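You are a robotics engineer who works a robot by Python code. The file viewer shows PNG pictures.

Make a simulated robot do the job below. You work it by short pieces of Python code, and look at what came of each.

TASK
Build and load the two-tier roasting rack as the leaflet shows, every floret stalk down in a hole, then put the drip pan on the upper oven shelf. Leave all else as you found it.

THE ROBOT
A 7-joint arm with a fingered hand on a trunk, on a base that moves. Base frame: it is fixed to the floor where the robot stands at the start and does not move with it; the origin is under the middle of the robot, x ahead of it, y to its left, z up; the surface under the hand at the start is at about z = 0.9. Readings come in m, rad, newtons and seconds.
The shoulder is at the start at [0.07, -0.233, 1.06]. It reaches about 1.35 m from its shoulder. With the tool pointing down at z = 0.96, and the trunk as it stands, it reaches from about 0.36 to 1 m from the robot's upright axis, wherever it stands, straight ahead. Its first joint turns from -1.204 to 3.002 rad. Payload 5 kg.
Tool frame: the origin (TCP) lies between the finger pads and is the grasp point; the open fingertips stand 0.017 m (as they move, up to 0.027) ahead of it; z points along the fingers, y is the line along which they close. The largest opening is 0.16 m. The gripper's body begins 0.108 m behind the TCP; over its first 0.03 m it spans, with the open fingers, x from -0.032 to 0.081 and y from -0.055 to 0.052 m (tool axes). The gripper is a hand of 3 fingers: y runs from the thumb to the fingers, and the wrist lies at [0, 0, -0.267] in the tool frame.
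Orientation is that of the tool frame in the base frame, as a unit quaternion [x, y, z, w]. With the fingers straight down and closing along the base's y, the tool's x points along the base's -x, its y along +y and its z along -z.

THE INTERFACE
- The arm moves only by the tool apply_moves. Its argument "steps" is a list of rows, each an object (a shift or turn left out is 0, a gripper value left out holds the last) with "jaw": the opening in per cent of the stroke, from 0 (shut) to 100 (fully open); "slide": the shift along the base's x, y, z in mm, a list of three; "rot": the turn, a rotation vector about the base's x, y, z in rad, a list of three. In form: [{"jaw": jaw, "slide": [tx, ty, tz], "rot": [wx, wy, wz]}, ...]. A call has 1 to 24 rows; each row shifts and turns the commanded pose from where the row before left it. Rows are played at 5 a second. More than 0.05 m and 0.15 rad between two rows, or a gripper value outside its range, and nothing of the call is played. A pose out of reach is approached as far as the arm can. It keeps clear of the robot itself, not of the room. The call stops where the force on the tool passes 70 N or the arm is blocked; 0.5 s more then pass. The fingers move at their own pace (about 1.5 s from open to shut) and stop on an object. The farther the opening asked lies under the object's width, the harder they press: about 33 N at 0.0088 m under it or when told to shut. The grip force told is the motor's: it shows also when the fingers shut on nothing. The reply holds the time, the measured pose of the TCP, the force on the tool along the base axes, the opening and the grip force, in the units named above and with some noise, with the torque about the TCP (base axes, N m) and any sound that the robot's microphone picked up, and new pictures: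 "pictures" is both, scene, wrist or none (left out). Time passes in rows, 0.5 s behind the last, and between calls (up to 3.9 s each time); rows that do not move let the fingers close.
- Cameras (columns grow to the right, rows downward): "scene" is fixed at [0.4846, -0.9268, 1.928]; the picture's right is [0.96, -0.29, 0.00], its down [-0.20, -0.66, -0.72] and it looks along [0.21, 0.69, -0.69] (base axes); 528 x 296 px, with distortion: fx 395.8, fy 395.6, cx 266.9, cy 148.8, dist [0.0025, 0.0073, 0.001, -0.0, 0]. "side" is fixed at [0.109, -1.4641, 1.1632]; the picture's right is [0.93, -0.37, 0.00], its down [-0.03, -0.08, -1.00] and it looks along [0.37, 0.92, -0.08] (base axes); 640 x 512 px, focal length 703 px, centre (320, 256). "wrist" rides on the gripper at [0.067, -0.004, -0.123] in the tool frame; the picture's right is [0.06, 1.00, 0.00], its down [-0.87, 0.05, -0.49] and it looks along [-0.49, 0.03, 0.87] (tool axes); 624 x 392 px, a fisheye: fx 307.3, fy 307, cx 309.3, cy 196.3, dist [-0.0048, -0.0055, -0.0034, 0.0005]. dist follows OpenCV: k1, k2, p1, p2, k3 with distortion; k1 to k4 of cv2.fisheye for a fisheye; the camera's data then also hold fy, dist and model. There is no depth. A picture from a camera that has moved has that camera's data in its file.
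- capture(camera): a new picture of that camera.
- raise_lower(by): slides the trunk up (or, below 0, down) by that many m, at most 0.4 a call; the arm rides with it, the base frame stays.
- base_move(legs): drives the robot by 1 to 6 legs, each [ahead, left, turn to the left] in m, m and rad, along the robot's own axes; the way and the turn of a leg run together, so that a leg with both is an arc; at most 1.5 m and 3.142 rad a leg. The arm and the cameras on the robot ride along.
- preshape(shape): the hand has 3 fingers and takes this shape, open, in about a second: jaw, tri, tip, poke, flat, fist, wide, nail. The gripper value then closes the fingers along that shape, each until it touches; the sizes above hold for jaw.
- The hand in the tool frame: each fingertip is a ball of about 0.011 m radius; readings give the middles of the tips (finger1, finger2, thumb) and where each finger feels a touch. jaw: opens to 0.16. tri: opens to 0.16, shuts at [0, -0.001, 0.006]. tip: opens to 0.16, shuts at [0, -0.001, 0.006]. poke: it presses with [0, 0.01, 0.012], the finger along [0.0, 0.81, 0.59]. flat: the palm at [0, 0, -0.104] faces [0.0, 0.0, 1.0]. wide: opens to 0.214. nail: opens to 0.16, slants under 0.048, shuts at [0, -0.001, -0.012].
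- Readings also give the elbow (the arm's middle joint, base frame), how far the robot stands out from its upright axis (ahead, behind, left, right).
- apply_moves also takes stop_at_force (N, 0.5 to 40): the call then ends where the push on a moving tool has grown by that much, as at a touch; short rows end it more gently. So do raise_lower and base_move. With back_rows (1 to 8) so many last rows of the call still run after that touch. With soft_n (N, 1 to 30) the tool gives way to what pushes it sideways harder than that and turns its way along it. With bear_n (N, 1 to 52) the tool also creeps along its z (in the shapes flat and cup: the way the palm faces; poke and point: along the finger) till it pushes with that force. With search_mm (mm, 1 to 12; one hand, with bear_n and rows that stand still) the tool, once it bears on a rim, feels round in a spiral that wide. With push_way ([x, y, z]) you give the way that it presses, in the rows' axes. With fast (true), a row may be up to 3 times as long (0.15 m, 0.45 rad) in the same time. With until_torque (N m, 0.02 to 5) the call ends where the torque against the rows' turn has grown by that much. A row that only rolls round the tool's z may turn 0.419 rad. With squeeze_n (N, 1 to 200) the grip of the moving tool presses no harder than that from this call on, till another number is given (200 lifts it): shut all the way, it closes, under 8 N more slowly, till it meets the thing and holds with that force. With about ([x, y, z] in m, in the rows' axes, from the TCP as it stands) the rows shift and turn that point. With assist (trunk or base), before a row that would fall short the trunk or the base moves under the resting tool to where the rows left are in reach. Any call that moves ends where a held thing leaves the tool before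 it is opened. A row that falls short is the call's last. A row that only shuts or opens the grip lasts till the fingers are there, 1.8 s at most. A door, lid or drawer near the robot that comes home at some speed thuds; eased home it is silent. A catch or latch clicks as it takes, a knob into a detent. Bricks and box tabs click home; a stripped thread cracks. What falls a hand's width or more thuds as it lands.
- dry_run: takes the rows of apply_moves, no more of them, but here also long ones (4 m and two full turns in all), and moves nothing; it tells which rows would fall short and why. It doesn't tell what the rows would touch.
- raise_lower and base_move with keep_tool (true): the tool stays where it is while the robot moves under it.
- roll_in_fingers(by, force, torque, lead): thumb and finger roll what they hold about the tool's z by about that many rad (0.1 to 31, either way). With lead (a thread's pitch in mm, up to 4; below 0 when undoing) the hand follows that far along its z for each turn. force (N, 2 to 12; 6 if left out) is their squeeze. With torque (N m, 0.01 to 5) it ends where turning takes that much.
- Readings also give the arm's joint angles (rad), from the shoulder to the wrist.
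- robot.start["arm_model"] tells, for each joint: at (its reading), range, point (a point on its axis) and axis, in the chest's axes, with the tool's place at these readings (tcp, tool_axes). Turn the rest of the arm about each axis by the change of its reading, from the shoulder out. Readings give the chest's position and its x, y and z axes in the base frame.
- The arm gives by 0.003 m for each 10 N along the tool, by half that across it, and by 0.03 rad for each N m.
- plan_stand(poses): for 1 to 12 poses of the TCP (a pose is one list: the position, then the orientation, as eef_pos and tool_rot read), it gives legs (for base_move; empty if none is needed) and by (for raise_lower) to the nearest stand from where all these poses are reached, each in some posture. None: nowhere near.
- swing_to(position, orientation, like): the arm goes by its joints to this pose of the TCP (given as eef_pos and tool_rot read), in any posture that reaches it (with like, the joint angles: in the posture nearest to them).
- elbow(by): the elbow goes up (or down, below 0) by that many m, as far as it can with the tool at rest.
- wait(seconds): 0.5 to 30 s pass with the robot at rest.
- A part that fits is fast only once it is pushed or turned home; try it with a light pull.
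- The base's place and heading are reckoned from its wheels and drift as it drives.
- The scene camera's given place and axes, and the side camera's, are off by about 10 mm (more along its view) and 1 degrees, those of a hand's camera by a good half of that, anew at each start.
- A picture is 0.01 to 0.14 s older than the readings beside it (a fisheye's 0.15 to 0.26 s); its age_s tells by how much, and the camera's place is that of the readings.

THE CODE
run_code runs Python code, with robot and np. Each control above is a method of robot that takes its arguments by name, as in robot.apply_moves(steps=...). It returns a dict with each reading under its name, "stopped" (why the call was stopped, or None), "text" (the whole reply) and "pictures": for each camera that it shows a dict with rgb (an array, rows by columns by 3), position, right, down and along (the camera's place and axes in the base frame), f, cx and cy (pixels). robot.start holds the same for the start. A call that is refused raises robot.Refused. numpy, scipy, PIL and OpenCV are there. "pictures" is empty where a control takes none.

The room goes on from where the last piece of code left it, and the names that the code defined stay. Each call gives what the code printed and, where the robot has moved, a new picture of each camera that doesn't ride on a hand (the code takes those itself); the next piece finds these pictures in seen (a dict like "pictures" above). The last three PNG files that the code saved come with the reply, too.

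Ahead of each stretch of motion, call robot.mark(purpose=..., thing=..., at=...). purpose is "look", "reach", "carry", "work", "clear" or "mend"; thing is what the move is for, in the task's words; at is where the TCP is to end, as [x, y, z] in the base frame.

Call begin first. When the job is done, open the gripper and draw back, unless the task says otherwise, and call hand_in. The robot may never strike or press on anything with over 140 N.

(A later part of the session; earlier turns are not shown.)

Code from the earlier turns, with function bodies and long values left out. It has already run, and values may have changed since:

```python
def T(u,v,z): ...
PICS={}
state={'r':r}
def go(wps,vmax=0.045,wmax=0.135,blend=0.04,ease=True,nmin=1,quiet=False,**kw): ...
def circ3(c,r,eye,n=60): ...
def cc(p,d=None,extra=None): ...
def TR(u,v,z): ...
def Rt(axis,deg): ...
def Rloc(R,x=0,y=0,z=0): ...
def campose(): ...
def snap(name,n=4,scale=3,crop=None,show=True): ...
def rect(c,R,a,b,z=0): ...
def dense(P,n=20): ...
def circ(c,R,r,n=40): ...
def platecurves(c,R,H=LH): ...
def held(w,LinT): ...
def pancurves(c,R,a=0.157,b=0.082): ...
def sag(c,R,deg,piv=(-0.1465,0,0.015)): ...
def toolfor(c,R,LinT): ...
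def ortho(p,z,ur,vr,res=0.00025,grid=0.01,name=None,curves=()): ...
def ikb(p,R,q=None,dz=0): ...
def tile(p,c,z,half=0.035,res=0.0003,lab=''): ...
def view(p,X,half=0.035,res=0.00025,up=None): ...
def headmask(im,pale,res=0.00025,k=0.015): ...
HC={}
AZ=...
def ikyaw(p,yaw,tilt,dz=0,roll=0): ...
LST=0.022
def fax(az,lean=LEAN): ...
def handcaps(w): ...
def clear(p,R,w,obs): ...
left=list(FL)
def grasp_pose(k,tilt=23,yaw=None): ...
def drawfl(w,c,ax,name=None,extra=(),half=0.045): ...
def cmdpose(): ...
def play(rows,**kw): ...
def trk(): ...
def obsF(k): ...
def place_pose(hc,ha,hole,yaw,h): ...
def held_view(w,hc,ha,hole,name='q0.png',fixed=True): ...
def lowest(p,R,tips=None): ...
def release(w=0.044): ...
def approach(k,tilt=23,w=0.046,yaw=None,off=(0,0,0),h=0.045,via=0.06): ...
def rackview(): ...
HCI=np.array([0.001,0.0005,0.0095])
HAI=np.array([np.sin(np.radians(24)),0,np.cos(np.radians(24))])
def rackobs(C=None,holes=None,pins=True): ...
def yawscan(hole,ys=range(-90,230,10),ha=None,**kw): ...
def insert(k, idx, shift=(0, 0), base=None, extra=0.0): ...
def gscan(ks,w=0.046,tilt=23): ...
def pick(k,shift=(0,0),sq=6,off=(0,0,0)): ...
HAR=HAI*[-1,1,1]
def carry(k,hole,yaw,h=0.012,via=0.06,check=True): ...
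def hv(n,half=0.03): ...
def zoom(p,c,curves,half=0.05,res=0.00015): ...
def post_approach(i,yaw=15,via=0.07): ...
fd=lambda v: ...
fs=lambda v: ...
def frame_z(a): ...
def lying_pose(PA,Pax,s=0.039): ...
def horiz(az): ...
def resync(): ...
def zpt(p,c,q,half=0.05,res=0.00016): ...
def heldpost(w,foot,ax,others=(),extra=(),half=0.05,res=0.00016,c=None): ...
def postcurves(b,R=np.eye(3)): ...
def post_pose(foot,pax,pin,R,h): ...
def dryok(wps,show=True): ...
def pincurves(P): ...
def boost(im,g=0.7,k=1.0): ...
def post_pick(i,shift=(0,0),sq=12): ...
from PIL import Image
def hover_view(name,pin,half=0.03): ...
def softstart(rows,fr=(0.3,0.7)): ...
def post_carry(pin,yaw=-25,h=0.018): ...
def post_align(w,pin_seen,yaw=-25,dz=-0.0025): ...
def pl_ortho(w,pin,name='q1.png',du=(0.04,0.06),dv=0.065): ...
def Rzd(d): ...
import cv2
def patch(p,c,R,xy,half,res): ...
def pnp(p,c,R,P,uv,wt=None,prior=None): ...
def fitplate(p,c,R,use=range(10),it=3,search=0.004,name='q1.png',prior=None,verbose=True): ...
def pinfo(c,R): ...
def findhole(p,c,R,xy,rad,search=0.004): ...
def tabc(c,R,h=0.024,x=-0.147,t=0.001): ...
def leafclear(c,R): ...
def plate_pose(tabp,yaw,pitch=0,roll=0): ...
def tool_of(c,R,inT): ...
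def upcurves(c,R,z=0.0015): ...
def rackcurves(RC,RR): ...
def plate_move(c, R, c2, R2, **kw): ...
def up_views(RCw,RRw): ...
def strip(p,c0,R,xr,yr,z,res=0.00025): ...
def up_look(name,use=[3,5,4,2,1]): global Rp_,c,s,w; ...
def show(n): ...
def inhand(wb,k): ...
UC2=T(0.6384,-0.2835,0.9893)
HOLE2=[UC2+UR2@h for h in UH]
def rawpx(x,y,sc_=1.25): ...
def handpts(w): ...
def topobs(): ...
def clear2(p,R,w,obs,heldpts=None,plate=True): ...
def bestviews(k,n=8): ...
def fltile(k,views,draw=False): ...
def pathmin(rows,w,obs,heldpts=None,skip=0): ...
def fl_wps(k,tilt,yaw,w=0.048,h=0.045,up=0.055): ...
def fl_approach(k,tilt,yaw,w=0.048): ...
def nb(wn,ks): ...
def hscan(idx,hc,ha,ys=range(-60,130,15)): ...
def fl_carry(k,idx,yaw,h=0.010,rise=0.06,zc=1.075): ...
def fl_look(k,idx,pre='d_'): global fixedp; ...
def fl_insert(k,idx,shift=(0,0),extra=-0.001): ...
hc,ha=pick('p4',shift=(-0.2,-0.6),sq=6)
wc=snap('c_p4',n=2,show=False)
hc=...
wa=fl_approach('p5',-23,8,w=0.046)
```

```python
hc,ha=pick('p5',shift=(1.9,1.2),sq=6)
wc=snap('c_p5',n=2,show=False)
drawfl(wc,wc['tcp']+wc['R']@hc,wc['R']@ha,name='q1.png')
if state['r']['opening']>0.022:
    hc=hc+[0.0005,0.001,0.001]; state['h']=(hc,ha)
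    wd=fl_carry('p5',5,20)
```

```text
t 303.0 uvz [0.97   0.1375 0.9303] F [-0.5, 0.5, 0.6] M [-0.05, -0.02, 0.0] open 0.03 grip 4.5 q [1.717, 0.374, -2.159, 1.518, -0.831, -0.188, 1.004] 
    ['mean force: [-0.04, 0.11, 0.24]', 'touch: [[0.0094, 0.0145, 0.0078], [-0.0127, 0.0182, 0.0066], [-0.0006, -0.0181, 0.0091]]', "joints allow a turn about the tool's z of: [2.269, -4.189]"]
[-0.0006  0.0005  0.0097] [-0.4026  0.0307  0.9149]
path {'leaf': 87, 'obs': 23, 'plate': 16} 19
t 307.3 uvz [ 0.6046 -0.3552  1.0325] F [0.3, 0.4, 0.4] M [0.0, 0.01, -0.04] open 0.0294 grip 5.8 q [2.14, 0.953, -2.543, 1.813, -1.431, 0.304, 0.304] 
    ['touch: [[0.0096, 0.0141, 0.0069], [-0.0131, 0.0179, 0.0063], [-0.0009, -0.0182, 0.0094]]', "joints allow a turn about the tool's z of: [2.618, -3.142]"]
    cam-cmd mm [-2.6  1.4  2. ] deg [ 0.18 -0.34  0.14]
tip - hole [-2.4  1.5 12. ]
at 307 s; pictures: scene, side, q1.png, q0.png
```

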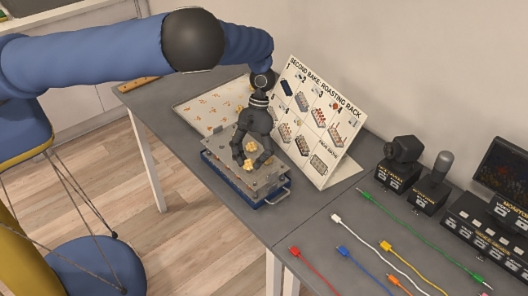

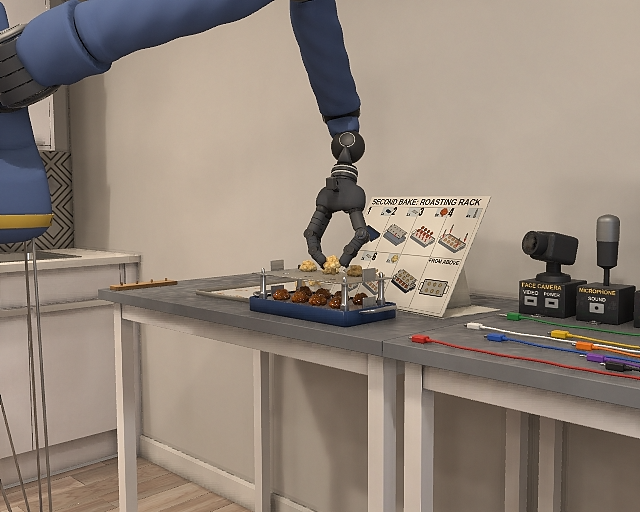

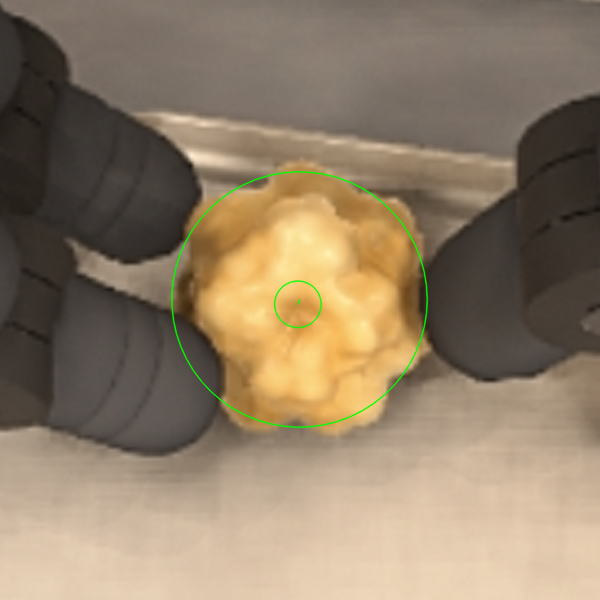

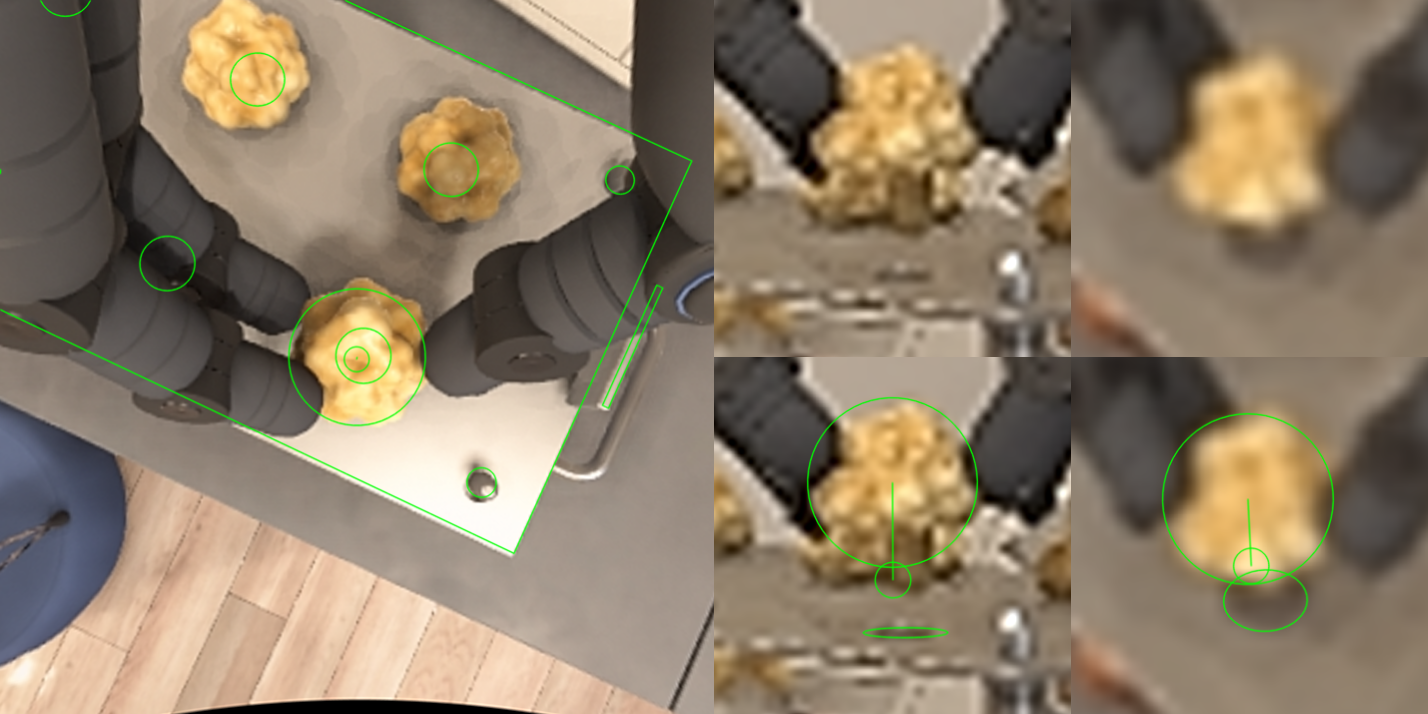

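```python
state['wrel']=0.044
fl_insert('p5',5,shift=(0.3,0.8),extra=-0.0025)
Image.open('q0.png').save('q2.png')
if 'p5' not in left:
    wa=fl_approach('p6',-23,-17,w=0.048)
```

```text
t 308.4 uvz [ 0.6021 -0.3569  1.0174] F [0.2, -0.1, -0.8] M [-0.02, -0.03, 0.01] open 0.0294 grip 6.1 q [2.112, 0.951, -2.539, 1.808, -1.414, 0.288, 0.309] 
    ['touch: [[0.0089, 0.0134, 0.0072], [-0.0136, 0.0176, 0.0068], [-0.0007, -0.0179, 0.0086]]', "joints allow a turn about the tool's z of: [2.618, -3.316]"]
went 13.8 of 14.7
path {'leaf': 55, 'obs': 36, 'plate': 57} 16 grasp {'leaf': 121, 'obs': 20}
t 313.4 uvz [0.969  0.0664 0.9771] F [0.6, 0.1, 0.6] M [0.0, -0.02, 0.02] open 0.0464 grip 0.1 q [1.765, 0.403, -2.124, 1.527, -1.045, -0.206, 1.417] 
    ["joints allow a turn about the tool's z of: [1.745, -4.538]"]
    err mm [-0.7  0.4  1.6] deg [-0.23 -0.24 -0.32] rows 16
    cam-cmd mm [0.2 0.1 1.7] deg [-0.19 -0.01 -0.18]
at 313 s; pictures: scene, side, q2.png, q0.png
```

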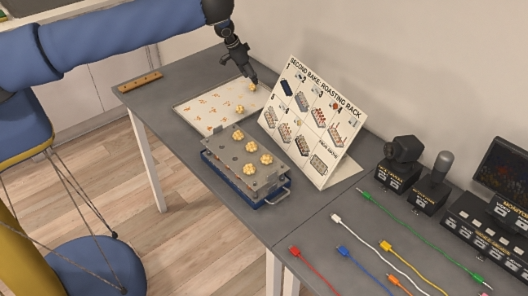

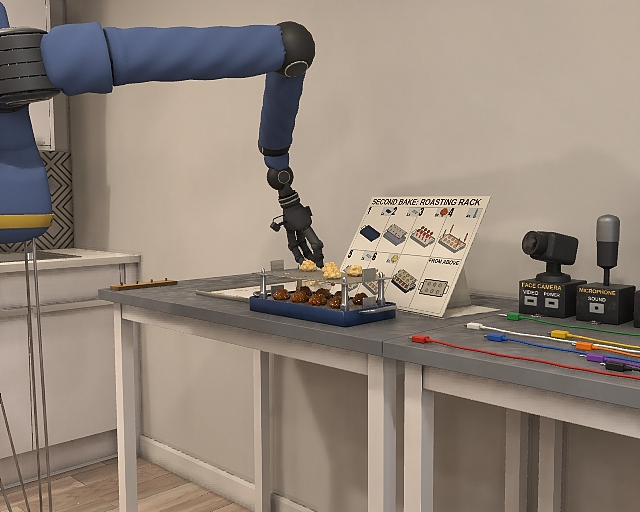

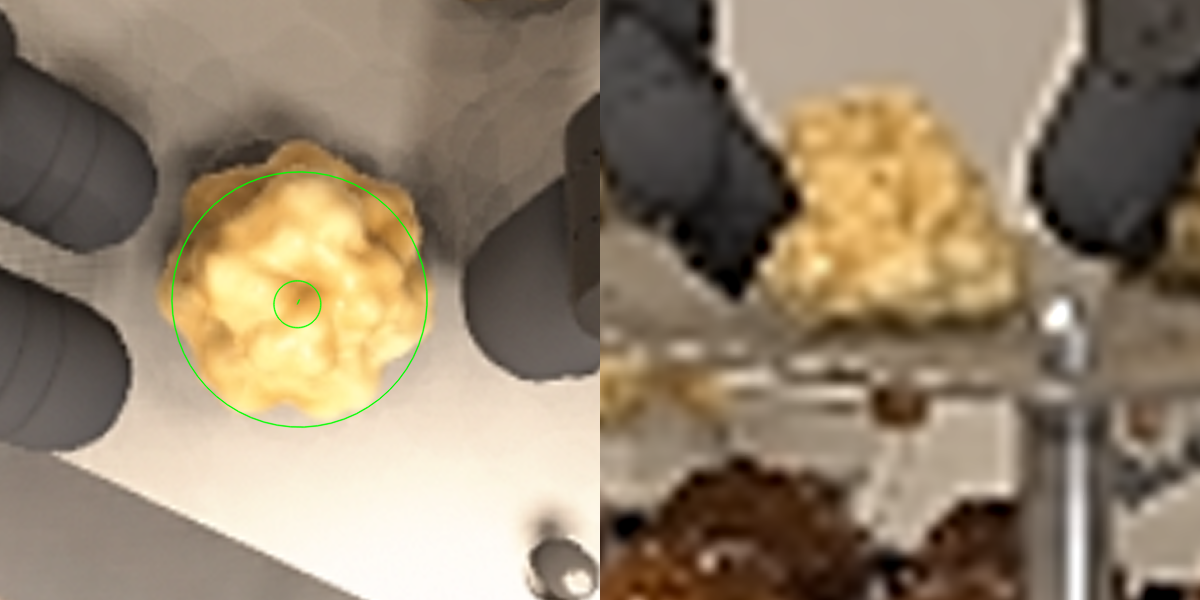

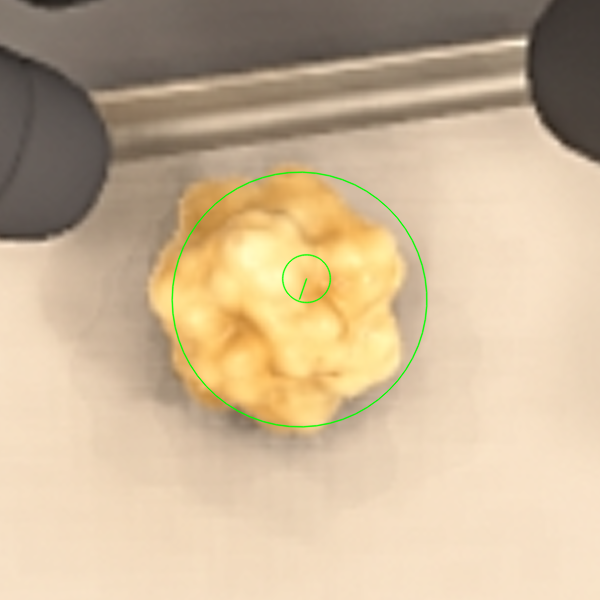

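```python
HC['p6']=HC['p6']+T(0.001,0.003,0)
ims=[]
for n_ in ['w0','a_p4','b_p4','c_p4','d_p4','a_p6']:
    p_=cc(PICS[n_]); im,to3,to2=view(p_,HC['p6'],0.035,0.00025,up=T(1,0,0)); im=np.ascontiguousarray(im)
    for az_,col in [(-10,(0,255,0)),(-25,(255,0,0)),(-40,(0,0,255))]:
        q=to2(np.array([HC['p6']+fax(az_)*LST]))[0]; cv2.circle(im,(int(q[0]),int(q[1])),2,col,-1)
    q=to2(circ3(HC['p6'],0.0195,p_['position'])); cv2.polylines(im,[q.astype(np.int32)],False,(0,255,0),1)
    ims.append(im)
Image.fromarray(np.hstack(ims)).save('q0.png')
```

```text
at 313 s; pictures: q0.png
```

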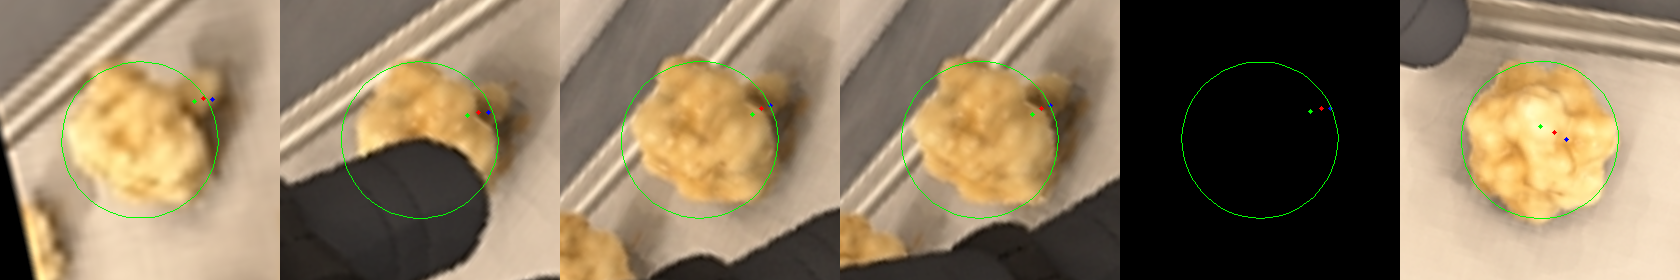

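```python
AZ['p6']=-30
pg,Rg,_=grasp_pose('p6',-23,-29); state['g']=(pg,Rg,0.048)
hc,ha=pick('p6',shift=(0,0),sq=6)
wc=snap('c_p6',n=2,show=False)
drawfl(wc,wc['tcp']+wc['R']@hc,wc['R']@ha,name='q1.png')
sc_=hscan(3,hc,ha,range(-15,60,10)); print(sc_)
if state['r']['opening']>0.022:
    hc=hc+[0.0005,0.001,0.001]; state['h']=(hc,ha)
    wd=fl_carry('p6',3,25)
```

```text
t 316.3 uvz [0.9704 0.0711 0.93  ] F [-1.0, -0.1, -0.5] M [0.0, -0.03, 0.01] open 0.0313 grip 3.4 q [1.691, 0.337, -2.121, 1.438, -1.101, -0.236, 1.62] 
    ['mean force: [0.18, -0.07, 0.0]', 'touch: [[0.009, 0.0136, 0.0082], [-0.0136, 0.017, 0.0071], [0.0001, -0.0191, 0.0096]]', "joints allow a turn about the tool's z of: [1.571, -4.712]"]
[-0.0002  0.0005  0.0096] [-0.4007 -0.0088  0.9162]
[(-15, 9, 187, 0.11), (-5, 9, 187, 0.11), (5, 10, 186, 0.1), (15, 13, 188, 0.08), (25, 17, 192, 0.07), (35, 22, 189, 0.06), (45, 16, 186, 0.06), (55, 11, 185, 0.06)]
path {'leaf': 78, 'obs': 21, 'plate': 17} 16
t 319.9 uvz [ 0.6063 -0.2823  1.0315] F [-0.1, -0.1, -1.1] M [0.0, -0.02, 0.0] open 0.03 grip 4.3 q [2.114, 0.867, -2.51, 1.888, -1.379, 0.342, 0.368] 
    ['touch: [[0.0081, 0.013, 0.0085], [-0.0134, 0.0168, 0.0072], [0.0008, -0.0187, 0.0089]]', "joints allow a turn about the tool's z of: [2.618, -3.316]"]
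    cam-cmd mm [ 0.6 -0.2 -0.4] deg [-0.16 -0.18  0.16]
tip - hole [ 0.7 -0.3  9.6]
at 320 s; pictures: scene, side, q1.png, q0.png
```

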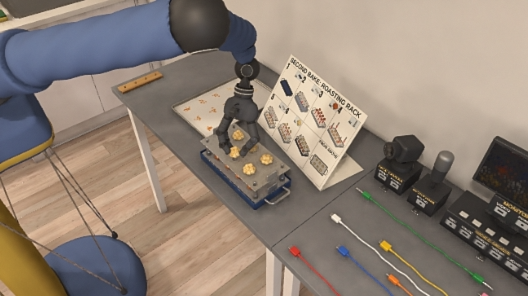

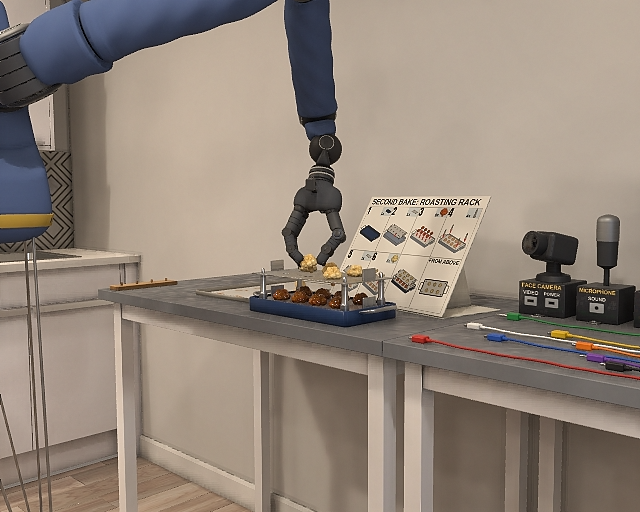

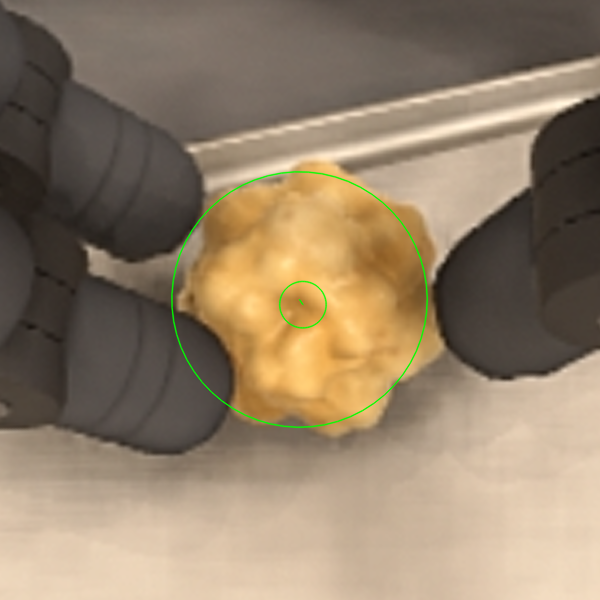

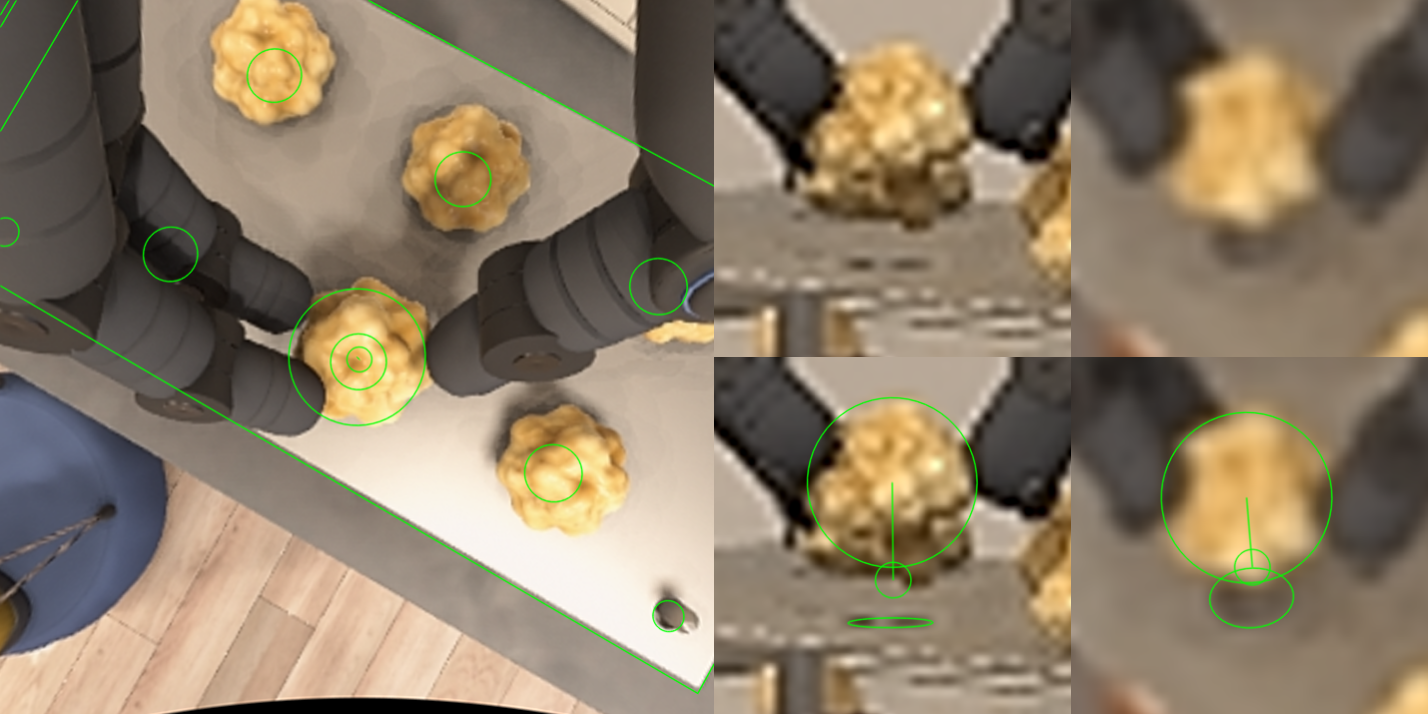

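```python
hc,ha=state['h']
hc=hc+[-0.0025,-0.0022,0.001]; ha=ha+[0,-0.17,0]; ha/=np.linalg.norm(ha); state['h']=(hc,ha)
pp,Rp=place_pose(hc,ha,HOLE2[3]+T(-0.0005,0.0005,0),25,0.0065)
print(clear2(pp-[0,0,0.012],Rp,0.044,topobs(),plate=False), lowest(pp,Rp)-UC2[2])
r=go([(pp,Rp,0.0)],wmax=0.07)
wd=fl_look('p6',3,'e_')
```

```text
{'leaf': 0.18157139270762254, 'obs': 0.015107880618675826} 0.0204042835872299
t 321.0 uvz [ 0.6045 -0.2828  1.0288] F [-0.3, -0.6, 0.5] M [-0.02, -0.02, -0.03] open 0.03 grip 4.0 q [2.103, 0.906, -2.515, 1.81, -1.36, 0.483, 0.25] 
    ['touch: [[0.0074, 0.0128, 0.0078], [-0.0128, 0.0172, 0.0071], [-0.0006, -0.0187, 0.0089]]', "joints allow a turn about the tool's z of: [2.793, -3.142]"]
    err mm [-0.3 -0.4 -0.4] deg [-0.05 -0.35  0.11] rows 4
tip - hole [-1.8 -0.5  5.8]
at 321 s; pictures: scene, side, q0.png
```

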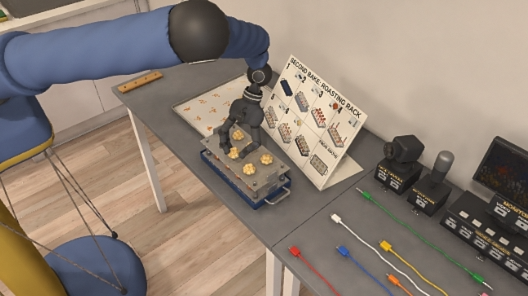

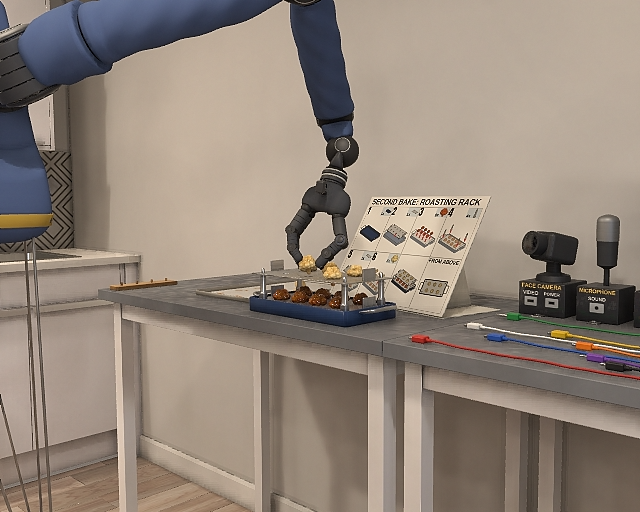

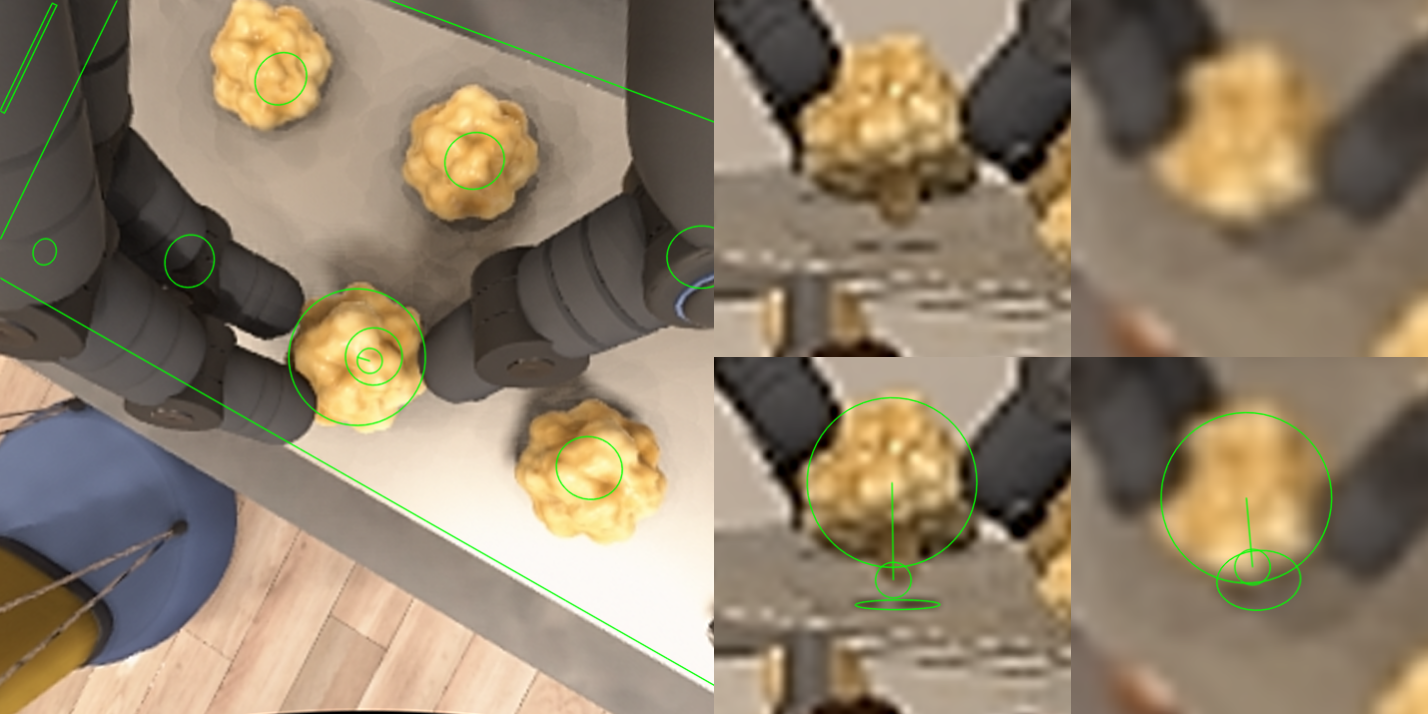

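```python
fl_insert('p6',3,shift=(0,0.8),extra=-0.0025)
Image.open('q0.png').save('q2.png')
if 'p6' not in left:
    print(hscan(1,HCI,HAI,range(-60,61,10)))
    wa=fl_approach('p1',20,-48,w=0.048)
```

```text
t 322.0 uvz [ 0.6054 -0.2831  1.016 ] F [0.0, 0.2, -0.4] M [-0.01, -0.02, -0.01] open 0.03 grip 4.4 q [2.079, 0.904, -2.512, 1.805, -1.344, 0.469, 0.255] 
    ['touch: [[0.0082, 0.0126, 0.0073], [-0.0122, 0.0168, 0.007], [-0.0001, -0.0188, 0.0089]]', "joints allow a turn about the tool's z of: [2.793, -3.142]"]
went 13.2 of 13.3
[(-60, 9, 206, 0.13), (-50, 8, 210, 0.14), (-40, 5, 213, 0.15), (-30, 6, 216, 0.14), (-20, 11, 221, 0.13), (-10, 6, 226, 0.14), (0, 5, 229, 0.15), (10, 8, 224, 0.17), (20, 10, 219, 0.2), (30, 13, 214, 0.23), (40, 15, 211, 0.27), (50, 16, 208, 0.31), (60, 15, 205, 0.35)]
path {'leaf': 49, 'obs': 34, 'plate': 47} 14 grasp {'leaf': 31, 'obs': 10}
t 326.7 uvz [ 0.8348 -0.0224  0.9769] F [0.6, 0.0, 1.1] M [0.0, 0.03, 0.03] open 0.0468 grip 0.1 q [1.747, 0.62, -2.101, 1.443, -1.134, 0.532, 1.672] 
    ["joints allow a turn about the tool's z of: [1.396, -4.887]"]
    err mm [-0.9 -0.6  1.2] deg [-0.42 -0.   -0.01] rows 14
    cam-cmd mm [-1.  -2.2  0. ] deg [-0.35  0.18 -0.01]
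at 327 s; pictures: scene, side, q2.png, q0.png
```

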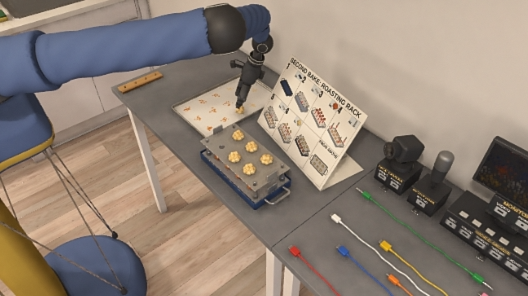

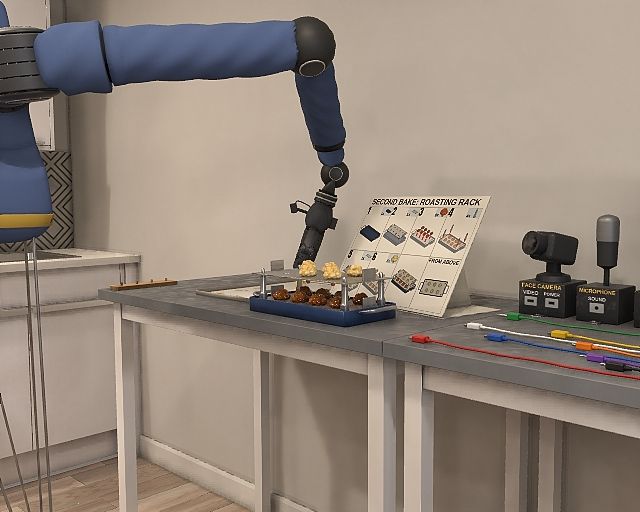

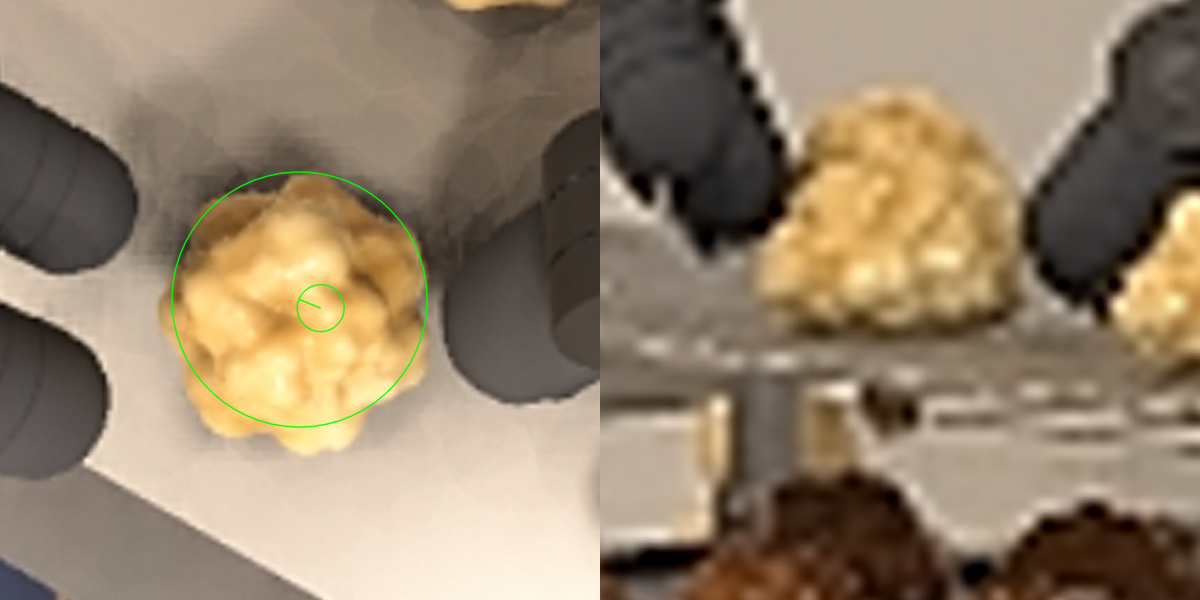

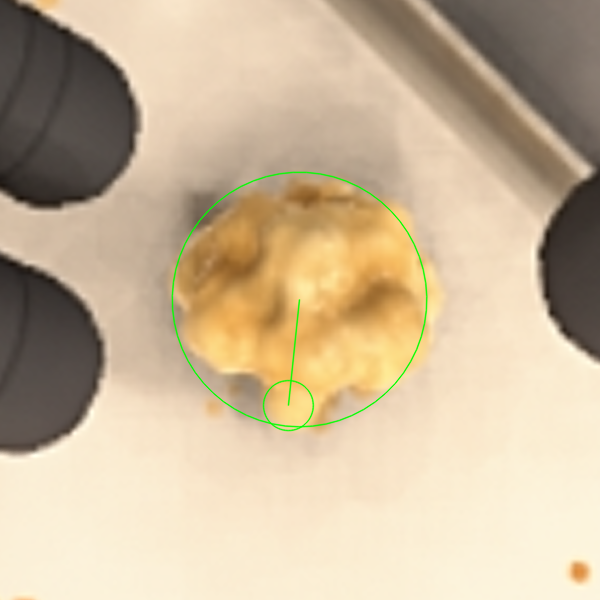

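```python
hc,ha=pick('p1',shift=(0,-1.3),sq=6)
wc=snap('c_p1',n=2,show=False)
drawfl(wc,wc['tcp']+wc['R']@hc,wc['R']@ha,name='q1.png')
if state['r']['opening']>0.022:
    hc=hc+[0.0,0.001,0.0]; state['h']=(hc,ha)
    print(hscan(1,hc,ha,range(-40,20,5)))
    wd=fl_carry('p1',1,-20)
```

```text
t 329.2 uvz [ 0.8358 -0.0213  0.9295] F [-0.1, -0.6, 0.7] M [0.01, -0.01, 0.03] open 0.0287 grip 4.1 q [1.7, 0.604, -2.122, 1.415, -1.084, 0.513, 1.669] 
    ['mean force: [-0.01, 0.09, 0.04]', 'touch: [[0.0096, 0.0156, 0.0056], [-0.0078, 0.019, 0.0096], [0.0023, -0.0163, 0.0079]]', "joints allow a turn about the tool's z of: [1.396, -4.887]"]
[-0.0002  0.0005  0.0089] [0.4557 0.0536 0.8885]
[(-40, 2, 213, 0.13), (-35, 3, 214, 0.12), (-30, 5, 216, 0.11), (-25, 8, 218, 0.11), (-20, 7, 221, 0.1), (-15, 4, 223, 0.1), (-10, 2, 226, 0.1), (-5, 1, 228, 0.1), (0, 1, 230, 0.11), (5, 2, 228, 0.12), (10, 5, 225, 0.13), (15, 8, 222, 0.14)]
path {'leaf': 95, 'obs': 26, 'plate': 19} 12
t 332.1 uvz [ 0.5988 -0.2051  1.0287] F [0.9, -1.0, -0.8] M [-0.01, -0.02, 0.0] open 0.0277 grip 5.7 q [2.058, 1.115, -2.339, 2.436, -1.272, -0.585, 1.593] 
    ['touch: [[0.0097, 0.0167, 0.0059], [-0.0082, 0.0205, 0.0082], [0.0015, -0.0159, 0.0077]]', "joints allow a turn about the tool's z of: [1.396, -4.538]"]
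    cam-cmd mm [-0.2  1.  -0.7] deg [-0.2  -0.15 -0.18]
tip - hole [-0.1  0.9  9.3]
at 332 s; pictures: scene, side, q1.png, q0.png
```

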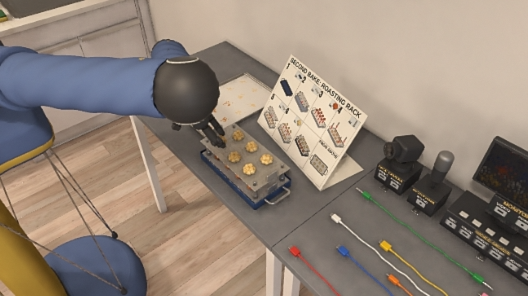

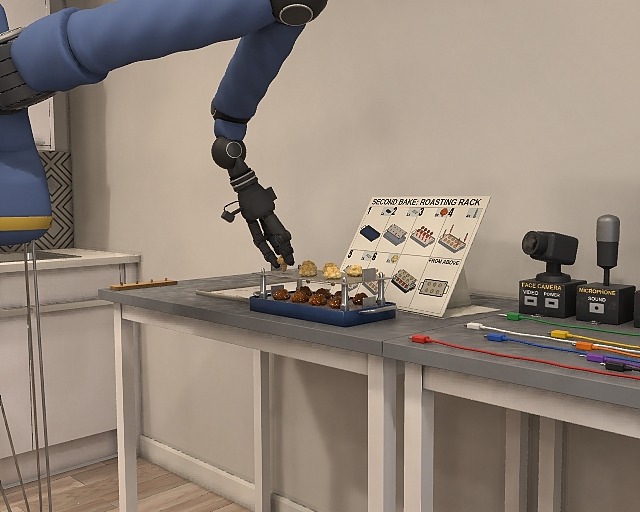

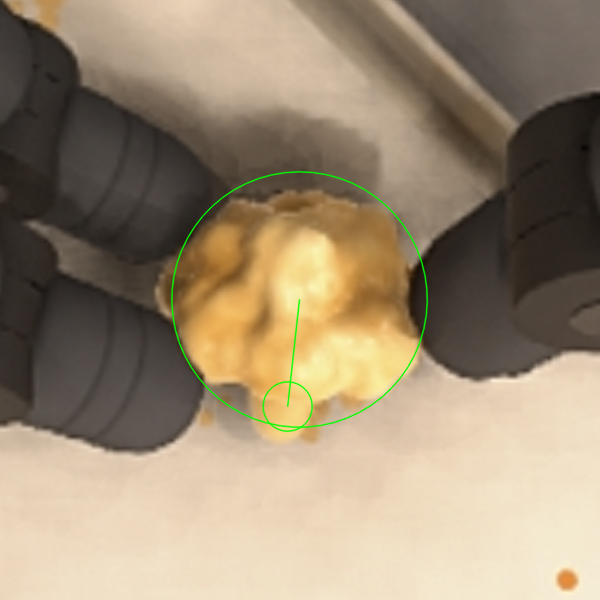

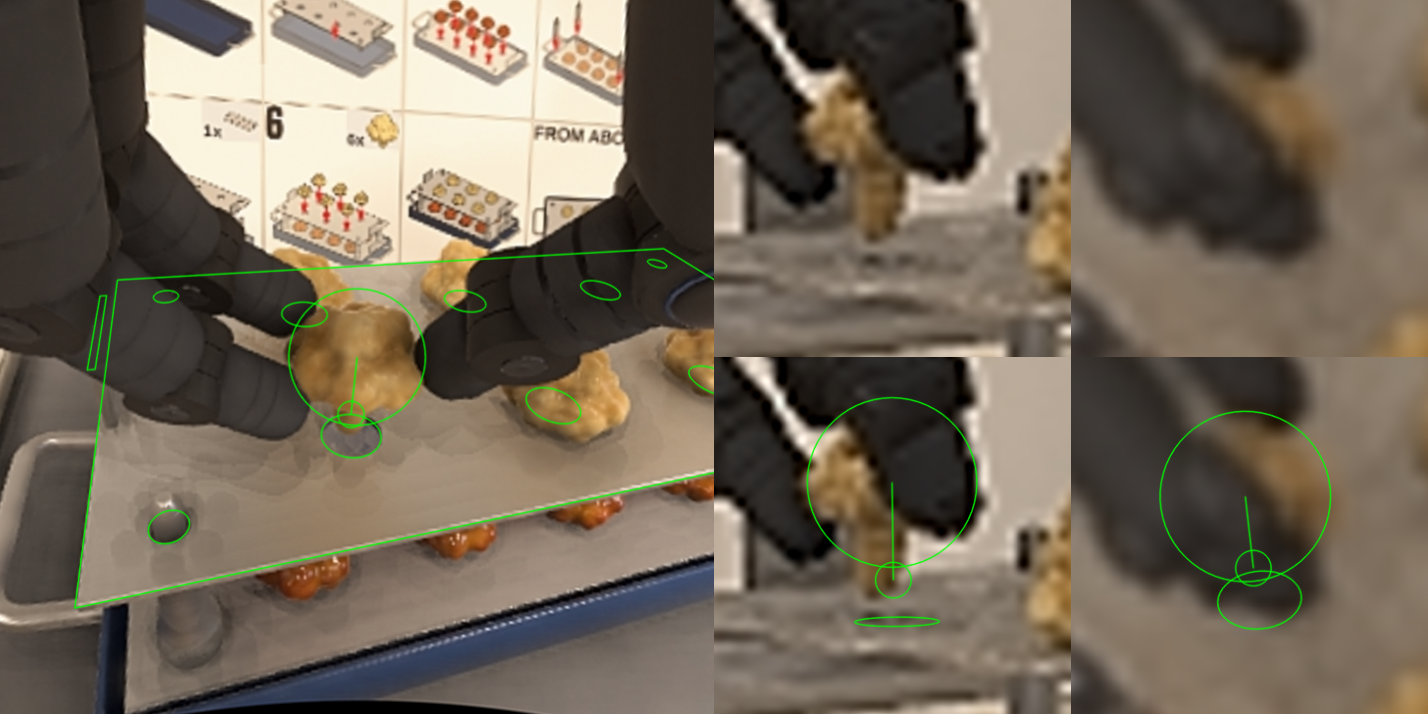

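```python
state['wrel']=0.042
fl_insert('p1',1,shift=(-3.6,-1.1),extra=-0.0025)
p_=cc(PICS['w3'])
im=np.clip(p_['rgb'][::-1,::-1],0,255).astype(np.uint8)
Image.fromarray(im[:150,:130]).resize((910,1050),Image.BICUBIC).save('q1.png')
```

```text
t 333.0 uvz [ 0.6036 -0.2107  1.021 ] F [0.3, 0.6, 0.5] M [-0.02, 0.0, 0.0] open 0.0277 grip 6.1 q [2.012, 1.126, -2.314, 2.416, -1.265, -0.604, 1.569] 
    ['touch: [[0.0094, 0.0172, 0.0057], [-0.0077, 0.0201, 0.0091], [0.0023, -0.0165, 0.0081]]', "joints allow a turn about the tool's z of: [1.396, -4.538]"]
went 8.2 of 7.4
at 334 s; pictures: scene, side, q0.png, q1.png
```

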